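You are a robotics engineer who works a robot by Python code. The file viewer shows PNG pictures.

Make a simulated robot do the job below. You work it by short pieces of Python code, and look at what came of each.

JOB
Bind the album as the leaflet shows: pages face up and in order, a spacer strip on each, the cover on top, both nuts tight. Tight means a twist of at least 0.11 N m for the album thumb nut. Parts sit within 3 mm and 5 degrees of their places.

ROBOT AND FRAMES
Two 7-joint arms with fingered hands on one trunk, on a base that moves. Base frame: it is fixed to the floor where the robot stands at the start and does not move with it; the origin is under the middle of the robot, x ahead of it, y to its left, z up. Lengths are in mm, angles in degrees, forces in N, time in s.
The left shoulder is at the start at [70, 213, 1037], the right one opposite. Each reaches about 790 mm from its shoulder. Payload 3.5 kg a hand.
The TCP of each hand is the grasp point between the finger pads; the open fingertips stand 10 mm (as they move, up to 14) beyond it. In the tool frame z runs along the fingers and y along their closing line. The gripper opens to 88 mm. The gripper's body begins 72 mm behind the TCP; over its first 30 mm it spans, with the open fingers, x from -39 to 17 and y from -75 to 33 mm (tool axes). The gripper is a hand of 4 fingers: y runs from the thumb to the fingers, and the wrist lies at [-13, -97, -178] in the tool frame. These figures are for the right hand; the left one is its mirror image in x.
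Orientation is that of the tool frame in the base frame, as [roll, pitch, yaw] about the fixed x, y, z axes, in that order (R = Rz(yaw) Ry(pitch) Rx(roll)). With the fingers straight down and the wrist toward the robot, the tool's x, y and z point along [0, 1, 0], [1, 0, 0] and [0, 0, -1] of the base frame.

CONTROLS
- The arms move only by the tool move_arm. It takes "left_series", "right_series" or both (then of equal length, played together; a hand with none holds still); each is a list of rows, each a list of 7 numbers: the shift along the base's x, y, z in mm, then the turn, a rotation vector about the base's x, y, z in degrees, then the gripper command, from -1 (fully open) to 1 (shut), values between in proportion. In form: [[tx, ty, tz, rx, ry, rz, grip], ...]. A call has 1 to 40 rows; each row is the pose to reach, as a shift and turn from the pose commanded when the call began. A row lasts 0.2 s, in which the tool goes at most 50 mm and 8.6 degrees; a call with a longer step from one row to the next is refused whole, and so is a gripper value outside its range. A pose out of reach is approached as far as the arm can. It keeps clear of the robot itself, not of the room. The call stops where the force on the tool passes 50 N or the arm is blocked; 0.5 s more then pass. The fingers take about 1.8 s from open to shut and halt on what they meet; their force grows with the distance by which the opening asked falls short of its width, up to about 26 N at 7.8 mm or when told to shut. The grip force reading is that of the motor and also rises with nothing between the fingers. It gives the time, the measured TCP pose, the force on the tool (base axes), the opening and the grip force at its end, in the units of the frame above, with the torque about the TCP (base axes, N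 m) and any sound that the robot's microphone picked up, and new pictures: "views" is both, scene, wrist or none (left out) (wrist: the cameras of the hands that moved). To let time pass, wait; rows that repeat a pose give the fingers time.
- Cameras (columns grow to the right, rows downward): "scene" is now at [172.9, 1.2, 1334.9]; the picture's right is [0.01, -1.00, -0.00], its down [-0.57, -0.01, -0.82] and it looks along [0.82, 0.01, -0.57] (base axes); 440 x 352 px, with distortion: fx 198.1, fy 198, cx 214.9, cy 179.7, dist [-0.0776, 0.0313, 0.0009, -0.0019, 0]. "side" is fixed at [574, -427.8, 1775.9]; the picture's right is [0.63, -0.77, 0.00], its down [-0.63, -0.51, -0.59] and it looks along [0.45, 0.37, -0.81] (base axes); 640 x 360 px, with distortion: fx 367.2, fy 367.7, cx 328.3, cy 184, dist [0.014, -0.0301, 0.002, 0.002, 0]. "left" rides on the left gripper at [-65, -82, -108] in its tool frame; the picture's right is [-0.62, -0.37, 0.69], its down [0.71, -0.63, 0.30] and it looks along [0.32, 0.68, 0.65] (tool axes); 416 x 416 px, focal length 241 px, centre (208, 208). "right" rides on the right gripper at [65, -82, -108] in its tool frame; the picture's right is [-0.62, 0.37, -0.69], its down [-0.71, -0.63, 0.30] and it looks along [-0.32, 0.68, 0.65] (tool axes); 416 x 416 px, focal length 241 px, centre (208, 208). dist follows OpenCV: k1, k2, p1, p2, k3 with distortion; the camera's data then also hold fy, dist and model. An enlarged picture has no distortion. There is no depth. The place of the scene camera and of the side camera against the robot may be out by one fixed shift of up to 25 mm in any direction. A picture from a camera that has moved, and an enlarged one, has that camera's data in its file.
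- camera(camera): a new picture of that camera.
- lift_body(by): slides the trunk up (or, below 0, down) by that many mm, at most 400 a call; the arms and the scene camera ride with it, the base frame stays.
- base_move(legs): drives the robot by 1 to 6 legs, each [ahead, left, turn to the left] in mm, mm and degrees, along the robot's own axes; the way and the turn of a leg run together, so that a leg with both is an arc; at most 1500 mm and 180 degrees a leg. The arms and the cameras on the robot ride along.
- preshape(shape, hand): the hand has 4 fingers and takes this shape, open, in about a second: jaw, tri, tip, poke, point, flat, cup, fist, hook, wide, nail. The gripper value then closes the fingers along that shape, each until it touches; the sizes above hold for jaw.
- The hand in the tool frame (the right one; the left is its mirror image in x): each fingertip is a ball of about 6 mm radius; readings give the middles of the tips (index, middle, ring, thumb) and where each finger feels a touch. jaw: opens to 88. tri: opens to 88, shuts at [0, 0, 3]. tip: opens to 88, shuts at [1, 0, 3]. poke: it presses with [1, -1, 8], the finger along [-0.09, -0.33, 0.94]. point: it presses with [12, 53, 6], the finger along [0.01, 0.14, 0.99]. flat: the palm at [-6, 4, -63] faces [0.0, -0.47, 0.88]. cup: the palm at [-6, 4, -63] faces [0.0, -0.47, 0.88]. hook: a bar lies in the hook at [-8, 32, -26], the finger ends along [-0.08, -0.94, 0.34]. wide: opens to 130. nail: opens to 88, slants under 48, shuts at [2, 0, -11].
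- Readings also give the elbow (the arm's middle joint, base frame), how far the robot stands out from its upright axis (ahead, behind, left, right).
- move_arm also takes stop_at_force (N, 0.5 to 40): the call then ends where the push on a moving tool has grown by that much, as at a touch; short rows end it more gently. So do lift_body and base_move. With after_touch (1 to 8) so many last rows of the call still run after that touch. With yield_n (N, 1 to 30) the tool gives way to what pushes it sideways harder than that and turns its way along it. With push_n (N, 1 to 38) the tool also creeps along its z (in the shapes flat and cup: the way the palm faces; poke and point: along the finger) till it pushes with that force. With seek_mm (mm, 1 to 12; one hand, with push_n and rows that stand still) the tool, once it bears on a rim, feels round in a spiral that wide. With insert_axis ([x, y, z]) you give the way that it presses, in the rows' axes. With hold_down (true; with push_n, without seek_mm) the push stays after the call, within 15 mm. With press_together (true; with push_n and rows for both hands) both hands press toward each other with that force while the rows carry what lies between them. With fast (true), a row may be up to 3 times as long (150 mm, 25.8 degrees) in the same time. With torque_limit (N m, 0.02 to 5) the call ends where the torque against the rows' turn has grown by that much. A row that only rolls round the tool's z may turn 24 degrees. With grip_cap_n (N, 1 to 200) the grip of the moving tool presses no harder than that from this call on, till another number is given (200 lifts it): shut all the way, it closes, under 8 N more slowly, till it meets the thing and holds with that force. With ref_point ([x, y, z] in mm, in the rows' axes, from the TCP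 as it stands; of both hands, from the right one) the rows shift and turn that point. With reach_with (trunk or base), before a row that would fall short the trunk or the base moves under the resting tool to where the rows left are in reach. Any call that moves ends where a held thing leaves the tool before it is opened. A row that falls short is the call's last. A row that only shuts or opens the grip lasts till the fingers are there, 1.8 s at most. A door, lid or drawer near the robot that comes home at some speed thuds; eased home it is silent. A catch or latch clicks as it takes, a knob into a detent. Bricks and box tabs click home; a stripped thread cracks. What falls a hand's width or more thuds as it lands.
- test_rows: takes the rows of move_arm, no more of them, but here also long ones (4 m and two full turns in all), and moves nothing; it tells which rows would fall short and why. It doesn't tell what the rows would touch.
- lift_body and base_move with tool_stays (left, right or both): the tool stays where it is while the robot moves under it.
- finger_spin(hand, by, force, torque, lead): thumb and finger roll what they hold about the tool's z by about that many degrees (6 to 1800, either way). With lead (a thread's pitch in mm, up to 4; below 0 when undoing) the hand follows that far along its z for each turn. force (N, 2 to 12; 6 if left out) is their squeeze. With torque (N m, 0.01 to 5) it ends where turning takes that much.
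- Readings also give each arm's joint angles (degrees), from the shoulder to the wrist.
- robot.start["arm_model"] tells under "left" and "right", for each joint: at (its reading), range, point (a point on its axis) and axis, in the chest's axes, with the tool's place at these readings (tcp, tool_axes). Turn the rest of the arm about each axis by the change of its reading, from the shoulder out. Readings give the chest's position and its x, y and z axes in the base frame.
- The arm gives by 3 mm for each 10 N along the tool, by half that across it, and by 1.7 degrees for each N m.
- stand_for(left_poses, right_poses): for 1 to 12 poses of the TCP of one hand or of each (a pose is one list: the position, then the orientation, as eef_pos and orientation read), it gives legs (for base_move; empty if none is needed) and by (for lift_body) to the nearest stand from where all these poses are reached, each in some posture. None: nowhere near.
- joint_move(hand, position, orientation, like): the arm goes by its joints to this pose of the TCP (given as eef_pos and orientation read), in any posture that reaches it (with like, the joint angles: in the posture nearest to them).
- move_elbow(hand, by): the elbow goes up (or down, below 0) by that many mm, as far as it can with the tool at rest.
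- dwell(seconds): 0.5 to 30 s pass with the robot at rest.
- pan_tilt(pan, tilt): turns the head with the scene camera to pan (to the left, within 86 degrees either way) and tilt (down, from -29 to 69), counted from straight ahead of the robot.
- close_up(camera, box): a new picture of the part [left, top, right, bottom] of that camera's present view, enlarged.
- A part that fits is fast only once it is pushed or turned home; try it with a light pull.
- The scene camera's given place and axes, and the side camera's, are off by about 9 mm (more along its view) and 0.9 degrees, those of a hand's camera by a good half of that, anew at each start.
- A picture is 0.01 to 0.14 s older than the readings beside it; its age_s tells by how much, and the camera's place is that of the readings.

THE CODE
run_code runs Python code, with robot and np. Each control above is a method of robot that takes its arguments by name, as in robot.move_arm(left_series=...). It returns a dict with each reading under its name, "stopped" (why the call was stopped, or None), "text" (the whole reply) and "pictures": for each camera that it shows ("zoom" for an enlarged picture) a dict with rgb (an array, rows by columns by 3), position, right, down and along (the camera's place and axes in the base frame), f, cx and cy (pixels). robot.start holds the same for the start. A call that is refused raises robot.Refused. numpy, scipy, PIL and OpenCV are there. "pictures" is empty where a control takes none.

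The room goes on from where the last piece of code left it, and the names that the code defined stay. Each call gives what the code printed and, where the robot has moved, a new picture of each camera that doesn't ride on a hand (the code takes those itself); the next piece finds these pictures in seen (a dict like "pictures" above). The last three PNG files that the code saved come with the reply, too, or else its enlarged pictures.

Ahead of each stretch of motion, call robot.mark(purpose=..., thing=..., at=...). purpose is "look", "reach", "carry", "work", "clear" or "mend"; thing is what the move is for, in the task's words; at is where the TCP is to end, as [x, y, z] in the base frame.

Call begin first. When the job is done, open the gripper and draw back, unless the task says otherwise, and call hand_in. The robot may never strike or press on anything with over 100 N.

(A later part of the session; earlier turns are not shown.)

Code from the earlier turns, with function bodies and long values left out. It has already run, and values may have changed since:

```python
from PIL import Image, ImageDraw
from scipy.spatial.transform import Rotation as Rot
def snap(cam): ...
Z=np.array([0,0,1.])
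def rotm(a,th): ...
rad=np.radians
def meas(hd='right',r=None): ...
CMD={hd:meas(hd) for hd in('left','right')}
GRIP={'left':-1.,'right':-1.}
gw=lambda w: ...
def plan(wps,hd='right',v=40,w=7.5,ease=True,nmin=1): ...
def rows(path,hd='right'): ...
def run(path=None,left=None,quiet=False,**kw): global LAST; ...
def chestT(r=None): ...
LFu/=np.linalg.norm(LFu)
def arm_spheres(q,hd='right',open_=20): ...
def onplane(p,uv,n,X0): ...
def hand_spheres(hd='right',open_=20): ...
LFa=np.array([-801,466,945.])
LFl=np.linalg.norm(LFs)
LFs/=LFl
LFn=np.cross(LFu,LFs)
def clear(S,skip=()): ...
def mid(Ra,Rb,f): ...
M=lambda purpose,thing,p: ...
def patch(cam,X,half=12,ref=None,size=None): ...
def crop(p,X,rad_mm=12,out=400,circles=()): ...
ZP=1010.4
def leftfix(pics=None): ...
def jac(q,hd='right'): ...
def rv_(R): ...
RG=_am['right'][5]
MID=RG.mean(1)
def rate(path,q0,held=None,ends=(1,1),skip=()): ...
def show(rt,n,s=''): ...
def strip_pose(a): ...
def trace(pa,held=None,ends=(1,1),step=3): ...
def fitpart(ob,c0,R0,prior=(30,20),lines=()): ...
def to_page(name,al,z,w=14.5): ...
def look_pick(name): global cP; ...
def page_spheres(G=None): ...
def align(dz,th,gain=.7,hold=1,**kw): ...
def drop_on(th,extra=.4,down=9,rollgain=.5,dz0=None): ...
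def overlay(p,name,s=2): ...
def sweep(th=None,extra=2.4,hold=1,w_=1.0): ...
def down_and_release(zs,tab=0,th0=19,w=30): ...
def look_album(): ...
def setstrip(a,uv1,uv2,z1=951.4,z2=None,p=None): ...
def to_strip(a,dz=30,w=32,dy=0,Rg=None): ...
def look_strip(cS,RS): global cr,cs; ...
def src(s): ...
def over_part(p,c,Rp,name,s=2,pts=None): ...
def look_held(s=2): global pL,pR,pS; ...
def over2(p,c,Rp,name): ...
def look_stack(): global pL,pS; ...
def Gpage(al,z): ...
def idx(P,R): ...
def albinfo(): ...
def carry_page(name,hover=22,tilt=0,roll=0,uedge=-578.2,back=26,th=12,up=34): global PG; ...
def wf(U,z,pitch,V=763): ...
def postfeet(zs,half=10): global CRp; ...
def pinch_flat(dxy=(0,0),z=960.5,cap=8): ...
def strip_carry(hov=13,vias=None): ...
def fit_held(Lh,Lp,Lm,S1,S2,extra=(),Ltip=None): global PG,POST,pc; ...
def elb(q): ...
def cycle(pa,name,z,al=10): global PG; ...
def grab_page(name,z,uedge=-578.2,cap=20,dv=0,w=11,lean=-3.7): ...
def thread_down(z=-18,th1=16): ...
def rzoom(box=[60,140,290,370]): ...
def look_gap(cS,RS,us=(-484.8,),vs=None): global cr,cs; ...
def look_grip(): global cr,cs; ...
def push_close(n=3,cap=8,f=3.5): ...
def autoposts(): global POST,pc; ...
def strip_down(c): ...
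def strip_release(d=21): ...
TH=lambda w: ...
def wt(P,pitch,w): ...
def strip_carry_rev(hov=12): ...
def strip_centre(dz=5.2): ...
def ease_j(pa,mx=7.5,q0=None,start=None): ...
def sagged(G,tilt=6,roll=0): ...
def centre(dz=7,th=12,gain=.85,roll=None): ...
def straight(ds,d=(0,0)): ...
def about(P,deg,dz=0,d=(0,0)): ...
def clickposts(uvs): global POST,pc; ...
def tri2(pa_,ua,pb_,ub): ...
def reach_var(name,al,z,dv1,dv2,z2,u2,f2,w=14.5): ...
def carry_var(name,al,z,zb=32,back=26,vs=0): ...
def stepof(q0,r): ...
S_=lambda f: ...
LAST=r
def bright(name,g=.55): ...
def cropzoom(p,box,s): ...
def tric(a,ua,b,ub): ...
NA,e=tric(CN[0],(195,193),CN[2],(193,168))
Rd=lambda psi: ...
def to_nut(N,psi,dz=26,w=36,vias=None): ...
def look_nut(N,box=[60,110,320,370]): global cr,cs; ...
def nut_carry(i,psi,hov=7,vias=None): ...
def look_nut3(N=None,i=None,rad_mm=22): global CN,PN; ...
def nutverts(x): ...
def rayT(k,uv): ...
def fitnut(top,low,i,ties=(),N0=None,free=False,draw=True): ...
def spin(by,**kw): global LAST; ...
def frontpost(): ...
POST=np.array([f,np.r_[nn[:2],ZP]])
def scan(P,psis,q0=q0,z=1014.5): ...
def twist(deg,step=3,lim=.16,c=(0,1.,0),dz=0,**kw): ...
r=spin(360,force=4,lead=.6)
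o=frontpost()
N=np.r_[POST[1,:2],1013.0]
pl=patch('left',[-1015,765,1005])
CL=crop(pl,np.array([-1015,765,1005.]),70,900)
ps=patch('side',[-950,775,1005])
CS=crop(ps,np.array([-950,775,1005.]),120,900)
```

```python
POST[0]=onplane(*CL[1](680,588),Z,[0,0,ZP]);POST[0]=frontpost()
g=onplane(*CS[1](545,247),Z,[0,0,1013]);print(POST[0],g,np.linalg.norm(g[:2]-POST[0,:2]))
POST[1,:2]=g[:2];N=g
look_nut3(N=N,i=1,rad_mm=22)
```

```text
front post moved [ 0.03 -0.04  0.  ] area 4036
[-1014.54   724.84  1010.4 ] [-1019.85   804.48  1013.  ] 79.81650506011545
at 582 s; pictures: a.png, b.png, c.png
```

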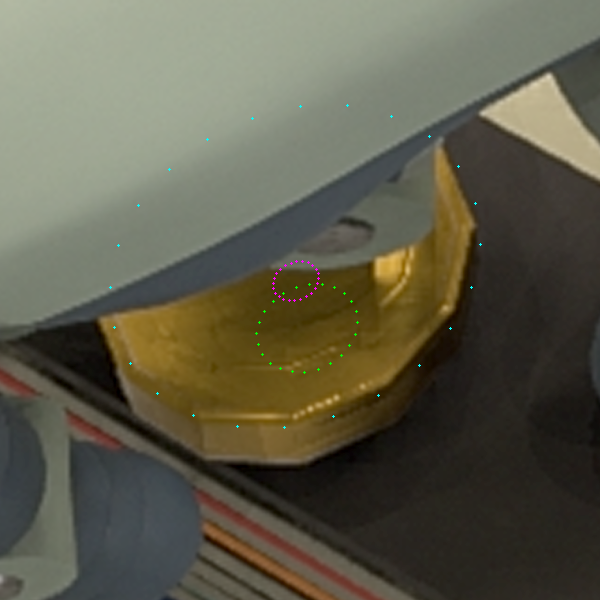

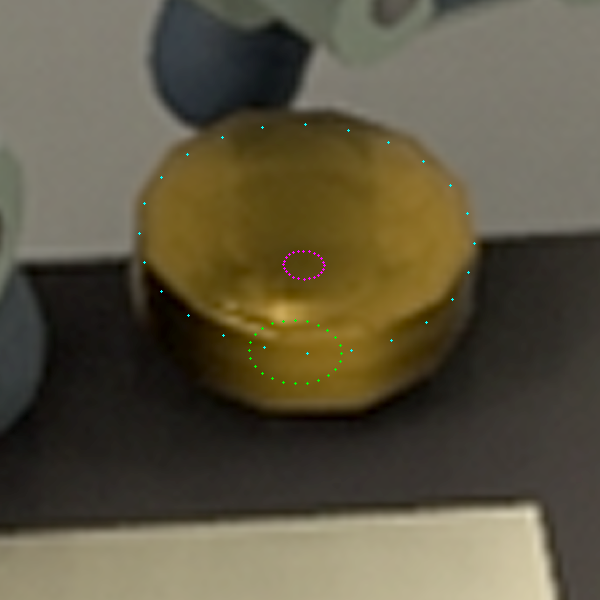

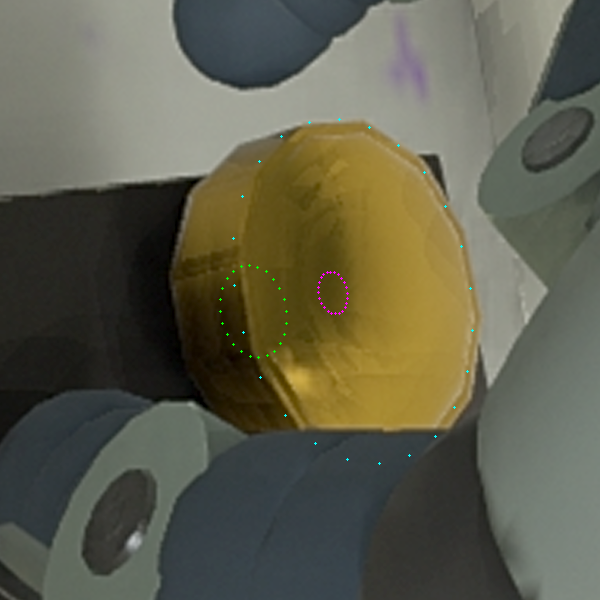

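```python
x,base,n=fitnut({0:[(476,225),(455,312),(390,385),(305,422),(203,425),(125,385),(98,318)],1:[(135,205),(186,131),(260,108),(340,110),(415,142),(470,205)],2:[(303,125),(365,121),(425,165),(466,235),(482,320),(262,165),(242,250),(255,345)]},
 {0:[(305,463),(205,460),(135,425)],1:[(352,410),(265,408),(425,372),(185,365)],2:[(243,142),(190,185),(170,280),(185,375)]},1,N0=N+[0,0,.7])
print(x[:3],np.linalg.norm(x[:2]-POST[0,:2]))
```

```text
rms 0.43 top-post [-0.59  0.06  3.32] base-post [-0.58 -0.43 -5.97] axis lean U,V deg [-0.1  3.1] phase 16.9 R,h [12.55  6.51] cam shift [-1.2  2.2 -2. ]
[-1020.44   804.55  1013.72] 79.92102830943044
at 582 s; pictures: a.png, b.png, c.png
```

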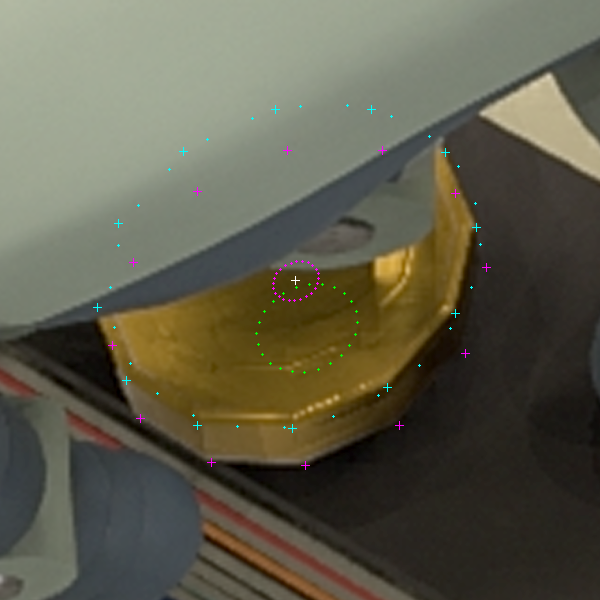

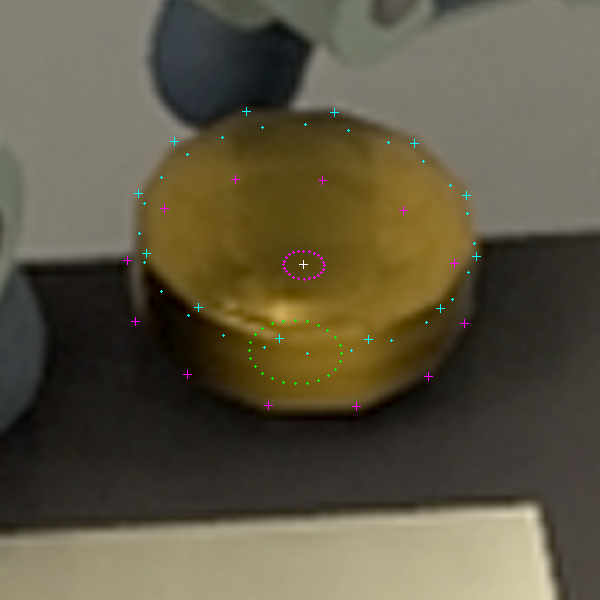

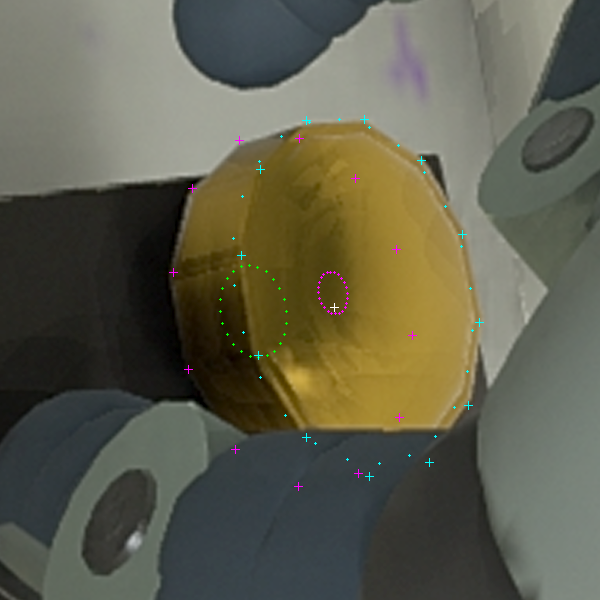

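```python
POST[1,:2]=x[:2];pc=POST.mean(0);albinfo()
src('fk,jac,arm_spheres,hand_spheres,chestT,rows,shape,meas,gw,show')
print(MID,RG.T)
am=robot.start['arm_model'];print([ (j['range']) for j in am['left']['joints']] if 'joints' in am['left'] else am['left'])
print(np.round(meas('left')[1],2),chestT(),LFa,LFu,LFs,LFn,LFl)
```

```text
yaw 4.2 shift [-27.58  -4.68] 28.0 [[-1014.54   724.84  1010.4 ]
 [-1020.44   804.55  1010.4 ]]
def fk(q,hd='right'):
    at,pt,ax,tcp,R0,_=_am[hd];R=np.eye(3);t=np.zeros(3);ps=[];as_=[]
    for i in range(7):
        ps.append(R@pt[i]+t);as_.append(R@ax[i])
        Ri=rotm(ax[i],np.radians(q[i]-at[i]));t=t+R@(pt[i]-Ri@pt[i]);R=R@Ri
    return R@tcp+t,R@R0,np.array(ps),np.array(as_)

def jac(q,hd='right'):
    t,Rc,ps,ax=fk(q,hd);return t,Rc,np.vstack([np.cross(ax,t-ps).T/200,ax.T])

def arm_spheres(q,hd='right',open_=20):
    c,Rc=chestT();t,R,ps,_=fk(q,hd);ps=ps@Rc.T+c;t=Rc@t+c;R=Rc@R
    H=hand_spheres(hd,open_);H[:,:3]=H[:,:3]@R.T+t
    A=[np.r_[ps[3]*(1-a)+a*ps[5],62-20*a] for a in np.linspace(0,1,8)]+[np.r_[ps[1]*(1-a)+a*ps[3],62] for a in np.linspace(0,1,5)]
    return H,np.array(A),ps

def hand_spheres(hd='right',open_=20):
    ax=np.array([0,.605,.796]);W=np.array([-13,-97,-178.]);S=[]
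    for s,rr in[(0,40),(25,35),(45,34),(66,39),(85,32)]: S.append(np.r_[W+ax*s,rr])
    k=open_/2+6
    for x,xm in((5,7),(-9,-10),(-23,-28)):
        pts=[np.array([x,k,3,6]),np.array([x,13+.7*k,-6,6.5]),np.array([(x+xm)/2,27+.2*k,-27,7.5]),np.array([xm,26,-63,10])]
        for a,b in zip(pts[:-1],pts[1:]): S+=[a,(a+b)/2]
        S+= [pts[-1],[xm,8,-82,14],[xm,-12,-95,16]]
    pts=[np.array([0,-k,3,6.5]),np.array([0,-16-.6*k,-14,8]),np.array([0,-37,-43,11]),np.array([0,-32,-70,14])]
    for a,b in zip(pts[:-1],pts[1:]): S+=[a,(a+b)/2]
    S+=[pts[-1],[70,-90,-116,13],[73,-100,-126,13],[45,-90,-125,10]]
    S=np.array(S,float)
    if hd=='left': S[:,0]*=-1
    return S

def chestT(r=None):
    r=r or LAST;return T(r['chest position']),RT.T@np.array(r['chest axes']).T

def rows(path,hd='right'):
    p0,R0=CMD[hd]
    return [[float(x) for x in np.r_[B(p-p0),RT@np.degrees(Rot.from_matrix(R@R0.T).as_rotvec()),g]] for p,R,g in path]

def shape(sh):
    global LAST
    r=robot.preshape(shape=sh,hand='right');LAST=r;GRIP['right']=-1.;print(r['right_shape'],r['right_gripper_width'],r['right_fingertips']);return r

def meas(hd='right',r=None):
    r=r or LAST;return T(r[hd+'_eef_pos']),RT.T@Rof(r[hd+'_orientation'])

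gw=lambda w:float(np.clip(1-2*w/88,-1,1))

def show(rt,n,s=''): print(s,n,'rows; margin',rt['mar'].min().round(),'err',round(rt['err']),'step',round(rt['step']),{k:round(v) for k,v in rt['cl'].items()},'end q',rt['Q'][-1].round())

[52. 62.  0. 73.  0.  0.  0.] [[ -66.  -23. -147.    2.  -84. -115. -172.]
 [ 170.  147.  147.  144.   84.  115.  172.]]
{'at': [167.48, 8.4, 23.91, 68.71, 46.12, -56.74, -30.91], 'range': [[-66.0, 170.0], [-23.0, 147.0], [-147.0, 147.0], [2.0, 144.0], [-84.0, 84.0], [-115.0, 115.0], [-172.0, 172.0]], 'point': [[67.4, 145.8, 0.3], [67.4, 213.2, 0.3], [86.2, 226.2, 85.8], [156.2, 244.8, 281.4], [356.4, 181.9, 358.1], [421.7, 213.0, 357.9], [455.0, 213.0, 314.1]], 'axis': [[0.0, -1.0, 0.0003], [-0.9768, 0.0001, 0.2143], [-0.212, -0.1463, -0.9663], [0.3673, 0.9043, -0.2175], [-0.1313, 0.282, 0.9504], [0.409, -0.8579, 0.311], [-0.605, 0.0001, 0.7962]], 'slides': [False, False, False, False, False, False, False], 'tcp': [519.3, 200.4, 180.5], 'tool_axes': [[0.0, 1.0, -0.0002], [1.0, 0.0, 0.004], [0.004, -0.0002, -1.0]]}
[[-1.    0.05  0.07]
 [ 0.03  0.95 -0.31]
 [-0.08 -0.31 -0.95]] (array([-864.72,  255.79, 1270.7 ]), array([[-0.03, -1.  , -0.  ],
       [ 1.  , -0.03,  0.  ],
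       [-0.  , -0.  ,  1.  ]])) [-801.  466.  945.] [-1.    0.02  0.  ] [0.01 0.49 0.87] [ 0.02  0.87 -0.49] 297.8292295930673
at 582 s; pictures: none, as the robot has not moved
```

```python
def simh(path,q,hd,k=.02,ch=None):
    c,Rc=ch or chestT();rg=RG+[1,-1];q=np.clip(np.array(q,float),rg[:,0],rg[:,1]);out=[]
    for p,R,g in path:
        pt=Rc.T@(p-c);Rt=Rc.T@R
        for it in range(4):
            t,Rq,J=jac(q,hd);e=np.r_[(pt-t)/200,rv_(Rt@Rq.T)]
            if it==3: break
            w=np.ones(7)
            for _ in range(3):
                Jp=(w[:,None]*J.T)@np.linalg.inv((J*w)@J.T+3e-4*np.eye(6));dq=Jp@e*(.5 if it==0 else 1)
                if it==0: n=w*rad(MID-q)*k*.5;dq=dq+n-Jp@(J@n)
                dq*=min(1,.4/max(1e-9,np.abs(dq).max()));qn=q+np.degrees(dq);bad=((qn<rg[:,0])&(q<=rg[:,0]+1e-6))|((qn>rg[:,1])&(q>=rg[:,1]-1e-6))
                if not (bad&(w>.5)).any(): break
                w[bad]=1e-6
            q=np.clip(qn,rg[:,0],rg[:,1])
        out.append((q.copy(),200*np.linalg.norm(e)))
    return out
def body(q,hd,op=10):
    H,A,ps=arm_spheres(q,hd,op);return np.vstack([H,A]),ps
def gap(S1,S2): return (np.linalg.norm(S1[:,None,:3]-S2[None,:,:3],axis=2)-S1[:,None,3]-S2[None,:,3]).min()
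def rateh(path,q0,hd,other=()):
    o=simh(path,q0,hd);Q=np.array([x[0] for x in o]);mar=np.minimum(Q-RG[:,0],RG[:,1]-Q).min(1);cl={}
    for (p,R,g),q in zip(path,Q):
        S,ps=body(q,hd,(1-g)*44)
        for k_,x in clear(S).items(): cl[k_]=min(cl.get(k_,999),x)
        for j,O in enumerate(other): cl['arm%d'%j]=min(cl.get('arm%d'%j,999),gap(S,O))
    return dict(Q=Q,mar=mar,err=max(x[1] for x in o),cl=cl,step=np.abs(np.diff(np.vstack([q0,Q]),axis=0)).max(),elb=ps[3])
# left tool frame: wrist toward -U at phi=0; phi>0 swings the wrist toward the robot; lean>0 lays the hand back toward its wrist side
def RL(phi,lean=0,side=0):
    R=np.array([[0,1,0],[1,0,0],[0,0,-1.]]).T   # x=+V, y=+U, z=down
    return rotm(Z,rad(phi))@rotm(np.array([1.,0,0]),rad(side))@rotm(np.array([0,1.,0]),rad(-lean))@R
PK=np.array([-1,-1,8.]);PKd=np.array([.09,-.33,.94])
qR=LAST['right_joint angles'];qL=LAST['left_joint angles']
def qright(P,psi,q0=qR):
    R=Rd(psi);p=np.r_[P[:2],1014.5];pa=plan([(p,R,gw(36))],v=20,w=4);return rate(pa,q0)['Q'][-1]
OF=[body(qright(POST[0],a),'right',36)[0] for a in(0,20,42)];OR=[body(qright(POST[1],a),'right',36)[0] for a in(6,-20,-44)]
CMD['left']=meas('left');GRIP['left']=-1.
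for nm,P,O in(('rear',POST[1],OF),('front',POST[0],OR)):
  print('press on',nm)
  for phi in(-15,0,15,30,45):
    for lean in(-15,0,15):
        R=RL(phi,lean);p=np.r_[P[:2],1013.7]-R@PK
        pa=plan([(p+[-40,-10,130],mid(CMD['left'][1],R,.8),1),(p+[0,0,20],R,1),(p,R,1)],hd='left',v=30,w=6);rt=rateh(pa,qL,'left');S=body(rt['Q'][-1],'left')[0]
        print(phi,lean,'err %.0f mar %.0f'%(rt['err'],rt['mar'][-1]),rt['Q'][-1].round().astype(int),'leaf %.0f wall %.0f rib %.0f'%(rt['cl']['leaf'],rt['cl']['wall'],rt['cl']['rib']),[round(gap(S,o)) for o in O],(R@PKd).round(2))
```

```text
press on rear
-15 -15 err 0 mar 31 [ 117    8   18   70   -3  -54 -102] leaf 73 wall 46 rib 124 [10, 3, -14] [-0.52  0.23 -0.82]
-15 0 err 0 mar 41 [ 110   18   25   63  -10  -63 -102] leaf 47 wall 34 rib 118 [15, 12, -1] [-0.3   0.17 -0.94]
-15 15 err 0 mar 41 [ 98  25  38  52 -18 -74 -99] leaf 3 wall 24 rib 75 [21, 20, 12] [-0.05  0.11 -0.99]
0 -15 err 0 mar 34 [118  11  21  74   2 -47 -92] leaf 72 wall 57 rib 108 [14, 7, -13] [-0.56  0.09 -0.82]
0 0 err 0 mar 45 [114  22  26  73  -6 -49 -94] leaf 50 wall 59 rib 104 [17, 14, -1] [-0.33  0.09 -0.94]
0 15 err 0 mar 54 [105  31  34  68 -16 -55 -94] leaf 13 wall 60 rib 83 [20, 19, 12] [-0.08  0.09 -0.99]
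15 -15 err 0 mar 36 [120  13  24  78   7 -39 -81] leaf 71 wall 60 rib 96 [18, 10, -10] [-0.57 -0.06 -0.82]
15 0 err 0 mar 48 [117  25  27  82  -2 -36 -85] leaf 47 wall 65 rib 81 [18, 13, 1] [-0.34  0.   -0.94]
15 15 err 0 mar 58 [111  35  31  82 -13 -37 -88] leaf 11 wall 71 rib 71 [16, 15, 11] [-0.1   0.07 -0.99]
30 -15 err 0 mar 37 [121  14  26  82  11 -31 -69] leaf 68 wall 53 rib 89 [20, 13, -7] [-0.53 -0.2  -0.82]
30 0 err 0 mar 50 [120  27  27  90   2 -22 -75] leaf 40 wall 63 rib 65 [15, 10, 0] [-0.33 -0.09 -0.94]
30 15 err 0 mar 51 [115  38  29  93 -11 -18 -82] leaf 2 wall 71 rib 47 [11, 10, 5] [-0.11  0.04 -0.99]
45 -15 err 0 mar 38 [122  15  27  86  16 -24 -57] leaf 64 wall 49 rib 88 [6, 9, -7] [-0.46 -0.33 -0.82]
45 0 err 0 mar 48 [122  27  28  96   6  -9 -63] leaf 35 wall 62 rib 56 [7, 8, -3] [-0.3  -0.17 -0.94]
45 15 err 0 mar 42 [119  38  28 102  -7   0 -73] leaf -6 wall 72 rib 31 [0, 1, -5] [-0.12  0.01 -0.99]
press on front
-15 -15 err 0 mar 38 [ 127   15   23   96    7  -40 -107] leaf 28 wall 126 rib 48 [18, 6, -14] [-0.52  0.23 -0.82]
-15 0 err 0 mar 48 [ 121   25   25   91    0  -48 -110] leaf 30 wall 114 rib 52 [13, 7, -3] [-0.3   0.17 -0.94]
-15 15 err 0 mar 57 [ 112   34   30   85   -9  -57 -109] leaf 14 wall 104 rib 56 [10, 9, 5] [-0.05  0.11 -0.99]
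0 -15 err 0 mar 41 [127  18  25  99  10 -32 -95] leaf 14 wall 137 rib 34 [14, 6, -13] [-0.56  0.09 -0.82]
0 0 err 0 mar 46 [ 123   30   27   98    2  -36 -100] leaf 8 wall 138 rib 27 [15, 11, -2] [-0.33  0.09 -0.94]
0 15 err 0 mar 49 [ 116   40   30   95   -7  -42 -103] leaf -2 wall 140 rib 23 [15, 14, 6] [-0.08  0.09 -0.99]
15 -15 err 0 mar 42 [128  20  27 102  13 -25 -82] leaf 2 wall 140 rib 25 [10, 5, -10] [-0.57 -0.06 -0.82]
15 0 err 0 mar 39 [125  34  27 105   5 -23 -90] leaf -9 wall 145 rib 7 [14, 9, -1] [-0.34  0.   -0.94]
15 15 err 0 mar 39 [119  45  29 105  -5 -25 -97] leaf -20 wall 151 rib -8 [20, 18, 6] [-0.1   0.07 -0.99]
30 -15 err 0 mar 39 [129  21  28 105  16 -17 -69] leaf -3 wall 133 rib 21 [5, -1, -12] [-0.53 -0.2  -0.82]
30 0 err 0 mar 33 [127  35  28 111   7 -10 -78] leaf -13 wall 142 rib -5 [15, 10, -3] [-0.33 -0.09 -0.94]
30 15 err 0 mar 30 [122  48  28 114  -4  -8 -90] leaf -33 wall 151 rib -13 [20, 20, 8] [-0.11  0.04 -0.99]
45 -15 err 0 mar 36 [130  21  28 108  19 -11 -54] leaf -3 wall 129 rib 21 [3, -2, -13] [-0.46 -0.33 -0.82]
45 0 err 0 mar 27 [129  35  28 117  11   3 -64] leaf -13 wall 142 rib -5 [12, 13, 0] [-0.3  -0.17 -0.94]
45 15 err 0 mar 22 [123  49  27 122  -2  11 -80] leaf -45 wall 152 rib -13 [23, 25, 9] [-0.12  0.01 -0.99]
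at 582 s; pictures: none, as the robot has not moved
```

```python
_hs0=hand_spheres if '_hs0' not in globals() else _hs0
SHAPE={'left':'point','right':'tip'}
def hand_spheres(hd='right',open_=20):
    sh=SHAPE.get(hd)
    if sh not in('point','tip'): return _hs0(hd,open_)
    ax=np.array([0,.605,.796]);W=np.array([-13,-97,-178.]);S=[]
    for s,rr in[(0,40),(25,35),(45,34),(66,39),(85,32)]: S.append(np.r_[W+ax*s,rr])
    k=open_/2+6
    def chain(pts):
        pts=[np.array(p,float) for p in pts];o=[]
        for a,b in zip(pts[:-1],pts[1:]): o+=[a,(a+b)/2]
        return o+[pts[-1]]
    S+=chain([[12,52,0,6.5],[11,49,-18,7],[10,43,-38,8],[7,26,-63,10]] if sh=='point' else [[2,k,3,6.5],[4,13+.7*k,-6,7],[6,27+.2*k,-27,8],[7,26,-63,10]])
    for x,xm in((-8,-10),(-22,-28)): S+=chain([[x,-3,-45,6.5],[x,6,-22,8],[(x+xm)/2,26,-28,8],[xm,26,-63,10]])
    for xm in(7,-10,-28): S+=[[xm,8,-82,14],[xm,-12,-95,16]]
    S+=chain([[0,-5,-22,8],[0,-22,-26,9],[0,-34,-48,11],[0,-32,-70,14]] if sh=='point' else [[0,-k,3,6.5],[0,-16-.6*k,-14,8],[0,-37,-43,11],[0,-32,-70,14]])
    S+=[[70,-90,-116,13],[73,-100,-126,13],[45,-90,-125,10]]
    S=np.array(S,float)
    if hd=='left': S[:,0]*=-1
    return S
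PT=np.array([-12,53,6.]);PTd=np.array([-.01,.14,.99])
OF=[body(qright(POST[0],a),'right',36)[0] for a in(3,22,42)];OR=[body(qright(POST[1],a),'right',36)[0] for a in(8,-12,-30)]
for nm,P,O in(('rear',POST[1],OF),('front',POST[0],OR)):
  print('press on',nm)
  for phi in(-30,-15,0,15):
    for lean,side in((-8,0),(5,0),(18,0),(5,12),(5,-12)):
        R=RL(phi,lean,side);p=np.r_[P[:2],1013.7]-R@PT
        pa=plan([(p+[-10,0,130],mid(CMD['left'][1],R,.8),1),(p+[0,0,20],R,1),(p,R,1)],hd='left',v=30,w=6);rt=rateh(pa,qL,'left');S=body(rt['Q'][-1],'left')[0]
        gs=[round(gap(S,o)) for o in O]
        if min(gs+[rt['cl']['leaf'],rt['cl']['wall']])>8: print(phi,lean,side,'err %.0f mar %.0f'%(rt['err'],rt['mar'][-1]),rt['Q'][-1].round().astype(int),'leaf %.0f wall %.0f rib %.0f'%(rt['cl']['leaf'],rt['cl']['wall'],rt['cl']['rib']),gs,(R@PTd).round(2))
```

```text
press on rear
-15 -8 0 err 0 mar 38 [ 110   15   18   55  -12  -67 -102] leaf 54 wall 17 rib 127 [39, 41, 36] [-0.   -0.01 -1.  ]
-15 5 12 err 0 mar 49 [ 106   26   25   60  -20  -61 -109] leaf 25 wall 42 rib 98 [33, 39, 40] [ 0.27  0.13 -0.95]
0 -8 0 err 0 mar 43 [116  20  19  68  -5 -54 -96] leaf 63 wall 49 rib 118 [36, 37, 33] [ 0.   -0.01 -1.  ]
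0 5 0 err 0 mar 51 [108  28  27  63 -12 -58 -96] leaf 27 wall 50 rib 98 [38, 43, 43] [ 0.23 -0.01 -0.97]
0 5 12 err 0 mar 55 [ 115   32   22   77  -13  -43 -105] leaf 29 wall 62 rib 90 [26, 31, 33] [ 0.23  0.19 -0.95]
15 -8 0 err 0 mar 47 [121  24  21  80   2 -41 -88] leaf 60 wall 60 rib 88 [30, 30, 25] [ 0.   -0.01 -1.  ]
15 5 0 err 0 mar 55 [115  34  25  80  -7 -41 -91] leaf 26 wall 65 rib 73 [31, 34, 35] [ 0.22  0.05 -0.97]
15 5 12 err 0 mar 49 [121  36  21  91  -8 -26 -99] leaf 19 wall 74 rib 51 [17, 19, 20] [ 0.17  0.24 -0.95]
15 5 -12 err 0 mar 54 [108  31  30  66  -7 -56 -83] leaf 20 wall 57 rib 90 [44, 49, 50] [ 0.27 -0.15 -0.95]
press on front
-15 5 12 err 0 mar 49 [ 121   34   20   89   -9  -47 -120] leaf 22 wall 122 rib 55 [14, 20, 23] [ 0.27  0.13 -0.95]
0 -8 0 err 0 mar 42 [ 128   27   19   95    4  -40 -102] leaf 24 wall 127 rib 42 [10, 12, 13] [ 0.   -0.01 -1.  ]
0 5 0 err 0 mar 49 [ 121   36   22   91   -4  -44 -105] leaf 16 wall 129 rib 34 [9, 18, 20] [ 0.23 -0.01 -0.97]
at 582 s; pictures: none, as the robot has not moved
```

```python
SHAPE['right']=None
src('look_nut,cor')
p0,R0=CMD['right'];print(NA)
def to_A(psi,dz=24,w=38):
    Rg=Rd(psi);tg=np.r_[NA[:2],959.];g=gw(w);f=lambda x:mid(R0,Rg,x)
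    return plan([(p0+[6,-4,30],Rd(-38),g),([-900,790,1075],Rd(-30),g),([-760,765,1085],Rd(-28),g),([-640,670,1070],mid(Rd(-28),Rg,.5),g),(tg+[-14,22,dz+36],Rg,g),(tg+[0,0,dz],Rg,g)],v=44,w=8)
for psi in(-30,-45,-60,-75):
    pa=to_A(psi);rt=rate(pa,LAST['right_joint angles']);show(rt,len(pa),str(psi))
```

```text
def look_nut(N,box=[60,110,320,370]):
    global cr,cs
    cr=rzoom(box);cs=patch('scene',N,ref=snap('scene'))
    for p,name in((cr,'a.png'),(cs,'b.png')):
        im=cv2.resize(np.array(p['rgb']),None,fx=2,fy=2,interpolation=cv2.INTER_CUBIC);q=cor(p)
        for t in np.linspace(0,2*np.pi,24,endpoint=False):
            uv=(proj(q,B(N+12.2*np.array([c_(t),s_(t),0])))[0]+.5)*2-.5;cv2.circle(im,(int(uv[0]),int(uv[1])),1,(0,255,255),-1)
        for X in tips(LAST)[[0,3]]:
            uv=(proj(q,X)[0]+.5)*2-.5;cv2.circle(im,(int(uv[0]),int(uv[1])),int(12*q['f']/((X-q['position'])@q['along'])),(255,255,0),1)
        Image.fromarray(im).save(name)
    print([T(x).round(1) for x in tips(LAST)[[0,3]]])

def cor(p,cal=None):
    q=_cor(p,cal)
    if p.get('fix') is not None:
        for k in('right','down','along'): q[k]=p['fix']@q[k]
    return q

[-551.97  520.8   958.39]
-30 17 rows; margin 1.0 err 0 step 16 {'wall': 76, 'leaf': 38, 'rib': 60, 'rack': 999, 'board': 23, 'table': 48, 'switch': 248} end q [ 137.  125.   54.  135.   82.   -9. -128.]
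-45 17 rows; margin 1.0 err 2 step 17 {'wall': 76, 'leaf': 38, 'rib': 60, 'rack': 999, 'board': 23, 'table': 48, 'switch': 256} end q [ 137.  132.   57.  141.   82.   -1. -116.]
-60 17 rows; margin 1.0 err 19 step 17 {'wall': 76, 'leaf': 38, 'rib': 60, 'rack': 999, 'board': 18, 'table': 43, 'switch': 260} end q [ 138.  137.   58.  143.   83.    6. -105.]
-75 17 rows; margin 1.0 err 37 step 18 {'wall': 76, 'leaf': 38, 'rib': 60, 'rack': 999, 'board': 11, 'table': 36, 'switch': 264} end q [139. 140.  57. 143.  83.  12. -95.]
at 582 s; pictures: none, as the robot has not moved
```

```python
for psi in(45,30,15,0,-15,-30,-45):
    pa=to_A(psi);pb=pa+[(np.r_[NA[:2],959.],pa[-1][1],pa[-1][2])];rt=rate(pb,LAST['right_joint angles']);show(rt,len(pa),str(psi))
    print('    ',robot.test_rows(right_series=rows(pb))['text'].split('\n')[0][:200])
pa=to_A(-30);trace(pa,step=1)
```

```text
45 19 rows; margin 1.0 err 1 step 12 {'wall': 76, 'leaf': 38, 'rib': 60, 'rack': 999, 'board': 9, 'table': 34, 'switch': 204} end q [ 137.   41.  -12.  121.   14.  -42. -171.]
     every row is in reach
30 18 rows; margin 2.0 err 0 step 11 {'wall': 76, 'leaf': 38, 'rib': 59, 'rack': 999, 'board': 9, 'table': 34, 'switch': 212} end q [ 147.   71.    3.  120.   48.  -36. -170.]
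     every row is in reach
15 17 rows; margin 1.0 err 1 step 14 {'wall': 76, 'leaf': 38, 'rib': 60, 'rack': 999, 'board': 9, 'table': 34, 'switch': 221} end q [ 153.   98.   18.  120.   76.  -25. -165.]
     every row is in reach
0 17 rows; margin 1.0 err 0 step 18 {'wall': 76, 'leaf': 38, 'rib': 60, 'rack': 999, 'board': 9, 'table': 34, 'switch': 231} end q [ 141.  108.   36.  123.   78.  -19. -155.]
     every row is in reach
-15 17 rows; margin 1.0 err 1 step 18 {'wall': 76, 'leaf': 38, 'rib': 60, 'rack': 999, 'board': 9, 'table': 34, 'switch': 241} end q [ 137.  117.   44.  128.   78.  -13. -144.]
     every row is in reach
-30 17 rows; margin 1.0 err 0 step 16 {'wall': 76, 'leaf': 38, 'rib': 60, 'rack': 999, 'board': 9, 'table': 34, 'switch': 248} end q [ 136.  126.   49.  133.   79.   -6. -132.]
     every row is in reach
-45 17 rows; margin 1.0 err 2 step 17 {'wall': 76, 'leaf': 38, 'rib': 60, 'rack': 999, 'board': 9, 'table': 34, 'switch': 256} end q [ 136.  134.   52.  138.   79.    2. -121.]
     every row is in reach
 17 rows; margin 1.0 err 0 step 16 {'wall': 76, 'leaf': 38, 'rib': 60, 'rack': 999, 'board': 23, 'table': 48, 'switch': 248} end q [ 137.  125.   54.  135.   82.   -9. -128.]
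    [-1021.   785.  1038.] [107.  -5.  62.  74.  34.  -3. -51.]
    [-999.  786. 1057.] [110.  -0.  62.  78.  33.  -6. -54.]
    [-955.  788. 1068.] [113.   8.  60.  85.  31.  -8. -59.]
    [-907.  790. 1074.] [115.  16.  58.  90.  29. -10. -64.]
    [-865.  788. 1079.] [117.  23.  56.  94.  28. -12. -68.]
    [-823.  781. 1082.] [120.  30.  53.  99.  27. -14. -72.]
    [-782.  771. 1085.] [122.  37.  51. 103.  27. -15. -76.]
    [-745.  759. 1085.] [125.  43.  48. 107.  28. -16. -80.]
    [-709.  737. 1082.] [129.  51.  44. 112.  30. -16. -83.]
    [-676.  708. 1077.] [134.  59.  40. 118.  33. -16. -88.]
    [-647.  678. 1072.] [140.  68.  36. 123.  38. -15. -93.]
    [-622.  646. 1064.] [147.  79.  33. 128.  47. -15. -98.]
    [-601.  609. 1053.] [ 155.   95.   34.  132.   63.  -13. -104.]
    [-582.  572. 1038.] [ 153.  110.   43.  136.   79.  -13. -110.]
    [-566.  542. 1019.] [ 144.  118.   53.  138.   83.  -13. -117.]
    [-556.  527.  997.] [ 139.  123.   54.  137.   83.  -11. -124.]
    [-552.  521.  983.] [ 137.  125.   54.  135.   82.   -9. -128.]
  test: every row is in reach
at 582 s; pictures: scene, side
```

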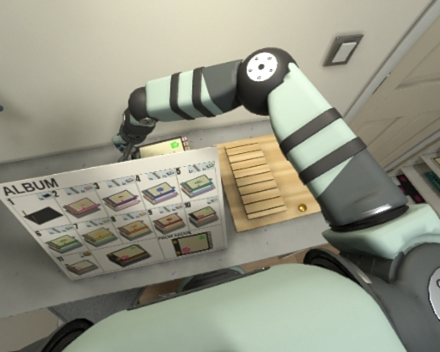

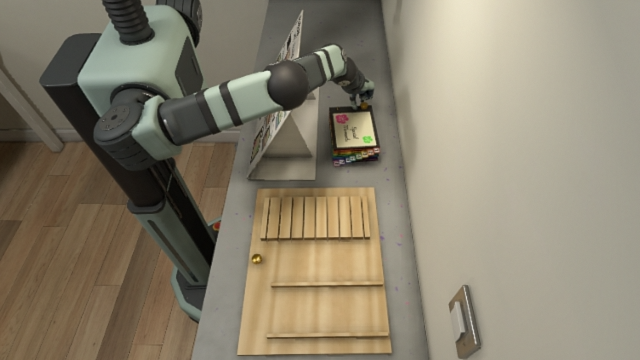

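```python
def to_A(psi,dz=24,w=38):
    Rg=Rd(psi);tg=np.r_[NA[:2],959.];g=gw(w)
    return plan([(p0+[5,-4,30],Rd(-37),g),([-900,775,1068],Rd(-15),g),([-760,735,1068],Rd(10),g),([-645,645,1050],Rd(psi-6),g),(tg+[-14,22,dz+30],Rg,g),(tg+[0,0,dz],Rg,g)],v=44,w=8)
for psi in(28,34,40):
    pa=to_A(psi);pb=pa+[(np.r_[NA[:2],959.],pa[-1][1],pa[-1][2])];rt=rate(pb,LAST['right_joint angles']);show(rt,len(pa),str(psi))
pa=to_A(34);pb=ease_j(pa,8);trace(pb,step=1)
```

```text
28 17 rows; margin 8.0 err 0 step 9 {'wall': 86, 'leaf': 39, 'rib': 58, 'rack': 999, 'board': 9, 'table': 34, 'switch': 217} end q [ 148.   59.  -10.  122.   29.  -38. -164.]
34 17 rows; margin 5.0 err 0 step 9 {'wall': 86, 'leaf': 39, 'rib': 58, 'rack': 999, 'board': 9, 'table': 34, 'switch': 214} end q [ 144.   54.   -9.  121.   26.  -39. -167.]
40 17 rows; margin 2.0 err 0 step 10 {'wall': 86, 'leaf': 39, 'rib': 58, 'rack': 999, 'board': 9, 'table': 34, 'switch': 213} end q [ 140.   49.   -8.  121.   23.  -41. -170.]
 steps [4, 6, 8, 9, 8, 8, 8, 9, 7, 8, 8, 8, 7, 8, 7, 4, 2]
 18 rows; margin 6.0 err 0 step 8 {'wall': 86, 'leaf': 39, 'rib': 57, 'rack': 999, 'board': 21, 'table': 46, 'switch': 215} end q [ 150.   53.  -11.  123.   27.  -42. -166.]
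    [-1022.   786.  1037.] [107.  -5.  61.  73.  34.  -3. -52.]
    [-1004.   782.  1053.] [110.  -1.  61.  77.  31.  -8. -57.]
    [-966.  780. 1062.] [112.   7.  59.  83.  28. -12. -65.]
    [-924.  777. 1067.] [114.  13.  57.  87.  25. -17. -72.]
    [-887.  773. 1068.] [115.  19.  54.  90.  22. -23. -80.]
    [-850.  765. 1068.] [117.  24.  51.  92.  20. -28. -88.]
    [-814.  755. 1068.] [119.  28.  47.  94.  19. -34. -95.]
    [-780.  743. 1068.] [ 121.   31.   43.   95.   19.  -40. -103.]
    [-748.  728. 1067.] [ 124.   34.   39.   97.   19.  -44. -111.]
    [-716.  708. 1065.] [ 128.   38.   34.  100.   19.  -47. -118.]
    [-686.  684. 1059.] [ 132.   40.   28.  104.   20.  -50. -125.]
    [-658.  658. 1053.] [ 136.   43.   22.  108.   22.  -51. -133.]
    [-632.  631. 1046.] [ 140.   45.   16.  112.   23.  -51. -141.]
    [-607.  601. 1038.] [ 145.   47.    9.  116.   26.  -50. -147.]
    [-585.  570. 1027.] [ 150.   50.    1.  120.   28.  -49. -154.]
    [-566.  543. 1013.] [ 153.   51.   -6.  123.   29.  -46. -161.]
    [-556.  528.  995.] [ 152.   52.  -10.  123.   28.  -44. -164.]
    [-552.  521.  983.] [ 150.   53.  -11.  123.   27.  -42. -166.]
  test: every row is in reach
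at 582 s; pictures: scene, side
```

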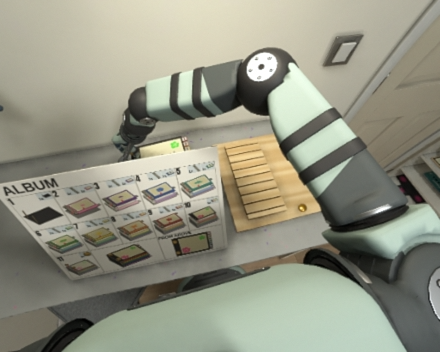

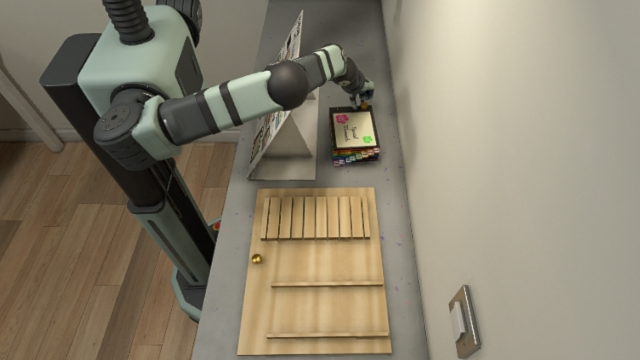

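```python
pa=to_A(27);pb=ease_j(pa,8);trace(pb,step=0)
M('reach','second thumb nut',np.r_[NA[:2],959.])
r=run(pb,grip_cap_n=8)
print(r['right_fingertips'])
PN=[rzoom([90,140,300,350]),patch('side',NA),patch('scene',NA,ref=snap('scene'))]
CN=[crop(p,NA-[0,0,4],26,600,[(NA,Z,12.2,(0,255,255))]) for p in PN]
for c_,n in zip(CN,('a.png','b.png','c.png')): Image.fromarray(c_[0]).save(n);bright(n,.75)
del c_;c_=np.cos
```

```text
steps [4, 6, 8, 9, 8, 8, 8, 9, 6, 6, 7, 7, 8, 9, 8, 5, 2]
 18 rows; margin 10.0 err 0 step 8 {'wall': 86, 'leaf': 39, 'rib': 57, 'rack': 999, 'board': 21, 'table': 46, 'switch': 217} end q [ 156.   59.  -13.  124.   31.  -40. -162.]
  test: every row is in reach
t=587.2 stop=None p=[-552.05  520.64  981.9 ] dp=[-0.08 -0.16 -1.1 ] dR=[0.22 0.23 0.11] F=[-0.23  0.19  0.3 ] w=36.0 gf=0.1 q=[ 159.   65.  -10.  124.   40.  -39. -164.] elb=[-389.  408. 1372.] chestz=1268.9
[[-0.5, 25.5, 4.2], [-7.4, -2.9, -40.2], [-20.9, -5.5, -46.0], [-0.2, -25.1, 2.8]]
at 587 s; pictures: scene, side, a.png, b.png, c.png
```

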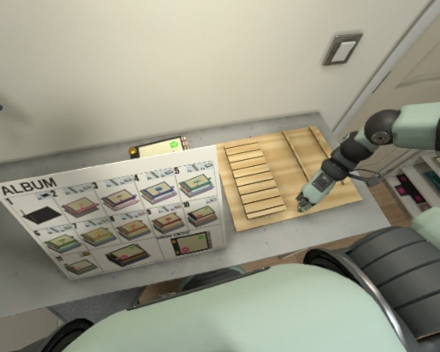

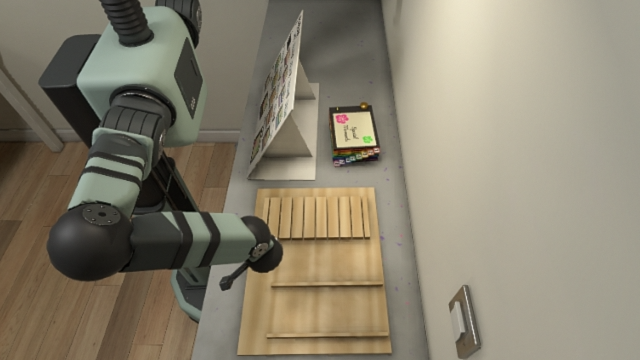

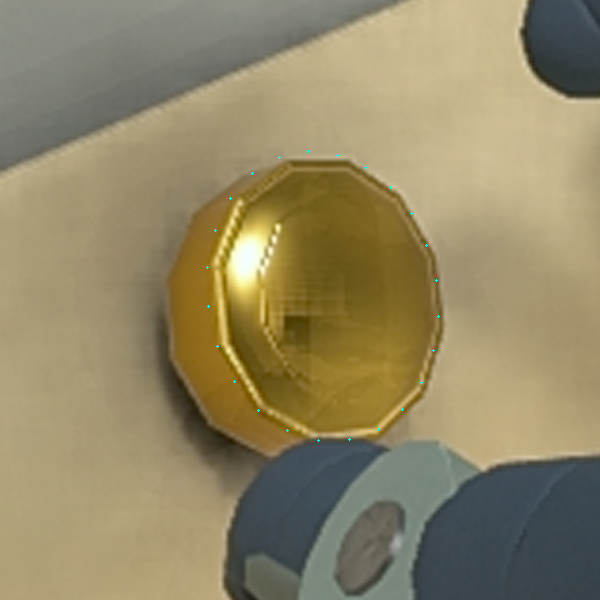

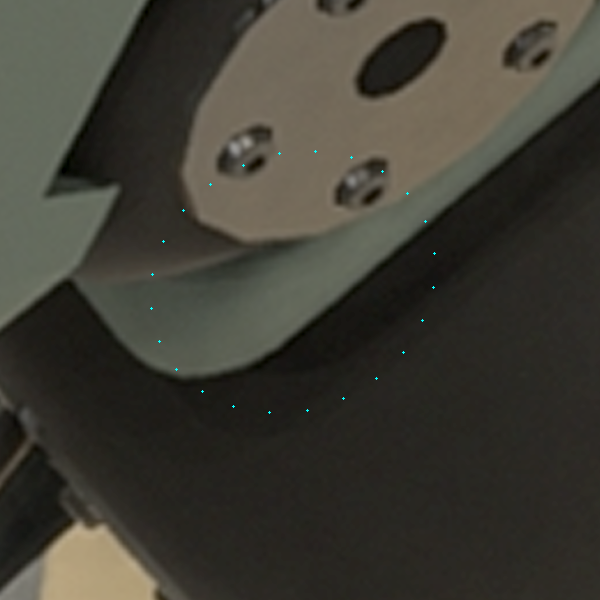

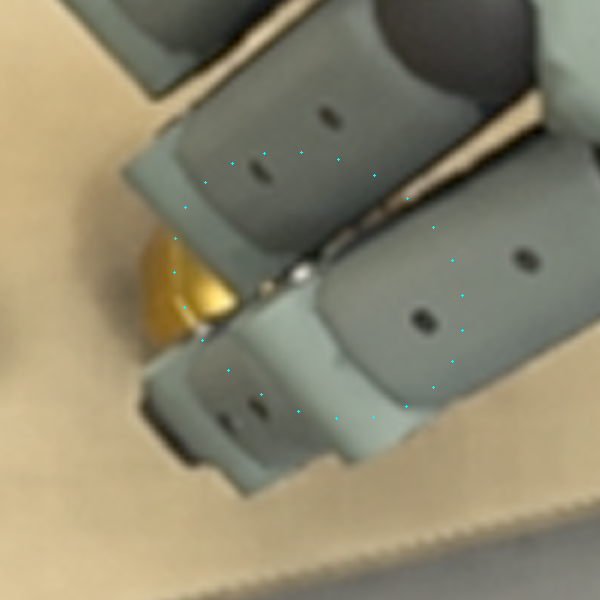

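```python
p0,R0=CMD['right'];pm,Rm=meas()
Nr=onplane(*CN[0][1](329,298),Z,NA);print(Nr,Rm.T@(Nr-pm))
pe=np.r_[p0[:2]+(Nr[:2]-pm[:2])*.7,960.6]
pa=plan([(pe,R0,gw(35))],v=8)+[(pe,R0,1)]
r=run(pa,grip_cap_n=8)
print(r['right_fingertips'])
def look_r(N,rad_mm=24):
    global PN,CN
    PN=[rzoom([90,140,300,350])];CN=[crop(PN[0],N-[0,0,4],rad_mm,600,[(N,Z,12.2,(0,255,255))])];Image.fromarray(CN[0][0]).save('a.png');bright('a.png',.75)
look_r(Nr)
```

```text
[-551.84  521.26  958.39] [-0.34 -0.51 23.51]
t=590.0 stop=None p=[-552.15  520.98  960.2 ] dp=[-0.33 -0.25 -0.4 ] dR=[0.22 0.23 0.11] F=[ 0.46 -0.39  0.3 ] w=17.9 gf=8.1 q=[ 151.   66.   -7.  122.   38.  -36. -165.] elb=[-386.  421. 1359.] chestz=1268.9
   right_touch [[1.0, 9.7, 3.4], None, None, [-1.1, -13.1, 1.3]]
[[0.5, 14.2, 3.6], [-7.1, -3.1, -43.9], [-21.4, -4.7, -50.0], [0.4, -16.6, 1.8]]
at 590 s; pictures: scene, side, a.png
```

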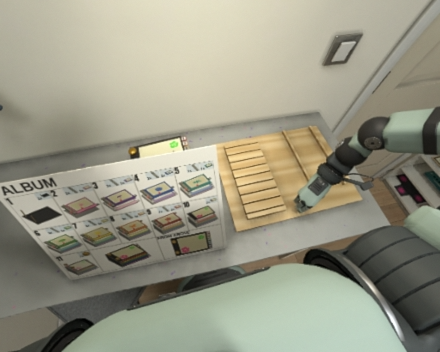

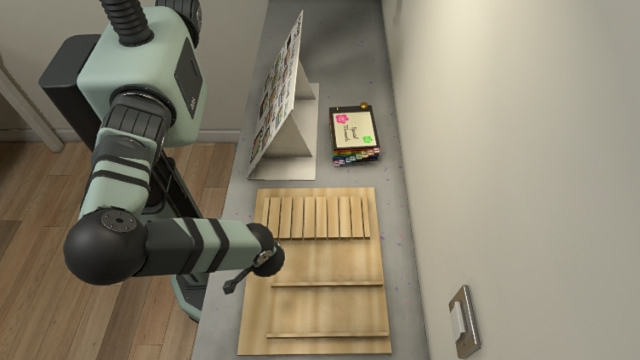

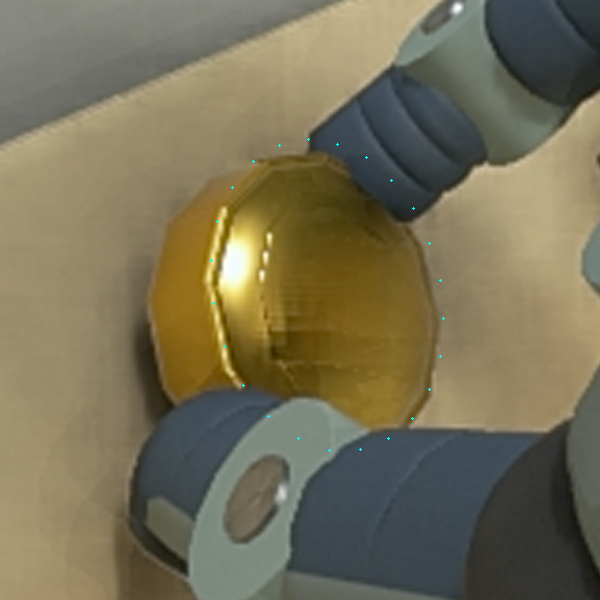

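```python
NT=np.array([0.,-1.5,1.8])
p0,R0=CMD['right'];Re=Rd(4);top=POST[0]+[0,0,15];pe=top-Re@NT
pa=plan([(p0+[-3,4,30],Rd(27)),([-620,620,1045],Rd(24)),([-750,725,1068],Rd(12)),([-900,745,1066],Rd(6)),(pe+[24,2,22],Re),(pe,Re)],v=42,w=8)
pb=ease_j(pa,8);trace(pb,step=3)
```

```text
steps [5, 5, 11, 9, 8, 8, 7, 7, 6, 5, 6, 6, 6, 6, 4, 2]
 17 rows; margin 9.0 err 0 step 8 {'wall': 99, 'leaf': 37, 'rib': 38, 'rack': 999, 'board': 33, 'table': 58, 'switch': 215} end q [108.  -3.  55.  76.  18. -28. -83.]
    [-553.  523.  982.] [ 156.   64.   -8.  123.   39.  -39. -163.]
    [-597.  590. 1034.] [ 148.   56.   10.  118.   34.  -47. -147.]
    [-676.  679. 1060.] [ 132.   44.   30.  106.   24.  -48. -126.]
    [-781.  732. 1068.] [ 122.   31.   43.   96.   20.  -42. -106.]
    [-904.  744. 1066.] [115.  15.  52.  87.  19. -34. -92.]
    [-1006.   725.  1039.] [109.  -1.  56.  78.  18. -28. -83.]
  test: every row is in reach
at 590 s; pictures: scene, side
```

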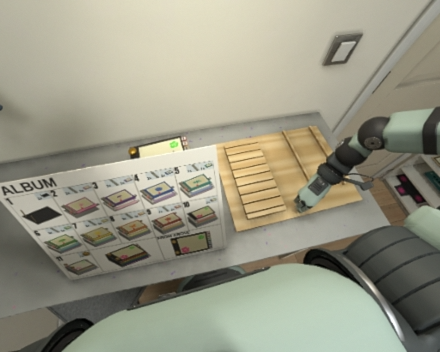

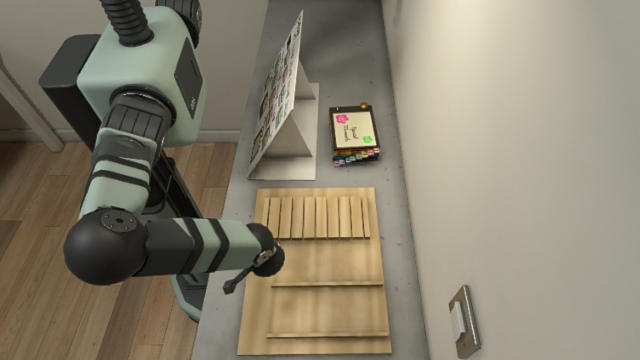

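```python
POST[0]=frontpost()
Re=Rd(-2);top=POST[0]+[0,0,15];pe=top-Re@NT
pa=plan([(p0+[-3,4,30],Rd(27)),([-620,620,1045],Rd(24)),([-750,725,1068],Rd(12)),([-900,745,1066],Rd(4)),(pe+[24,2,22],Re),(pe,Re)],v=42,w=8)
pb=ease_j(pa,8);trace(pb,step=0)
M('carry','second thumb nut',pe-[0,0,10])
r=run(pb)
print(r['right_fingertips'])
look_nut3(i=0)
```

```text
front post moved [-0.43  0.08  0.  ] area 4484
 steps [5, 5, 11, 9, 8, 8, 7, 7, 6, 6, 6, 6, 5, 6, 4, 2]
 17 rows; margin 9.0 err 0 step 8 {'wall': 101, 'leaf': 29, 'rib': 30, 'rack': 999, 'board': 33, 'table': 58, 'switch': 215} end q [108.  -2.  56.  79.  19. -22. -78.]
  test: every row is in reach
t=594.0 stop=None p=[-1017.69   725.81  1026.7 ] dp=[-1.23  0.84 -0.5 ] dR=[0.01 0.2  0.1 ] F=[ 0.1  -0.35 -0.8 ] w=17.8 gf=7.6 q=[107.  -1.  59.  80.  22. -21. -80.] elb=[-689.  611. 1342.] chestz=1267.1
   right_touch [[1.2, 11.1, 3.1], None, None, [1.1, -13.9, 1.9]]
[[0.4, 13.8, 4.0], [-7.1, -2.2, -49.5], [-21.1, -3.6, -55.1], [1.0, -16.9, 1.8]]
at 594 s; pictures: scene, side, a.png, b.png, c.png
```

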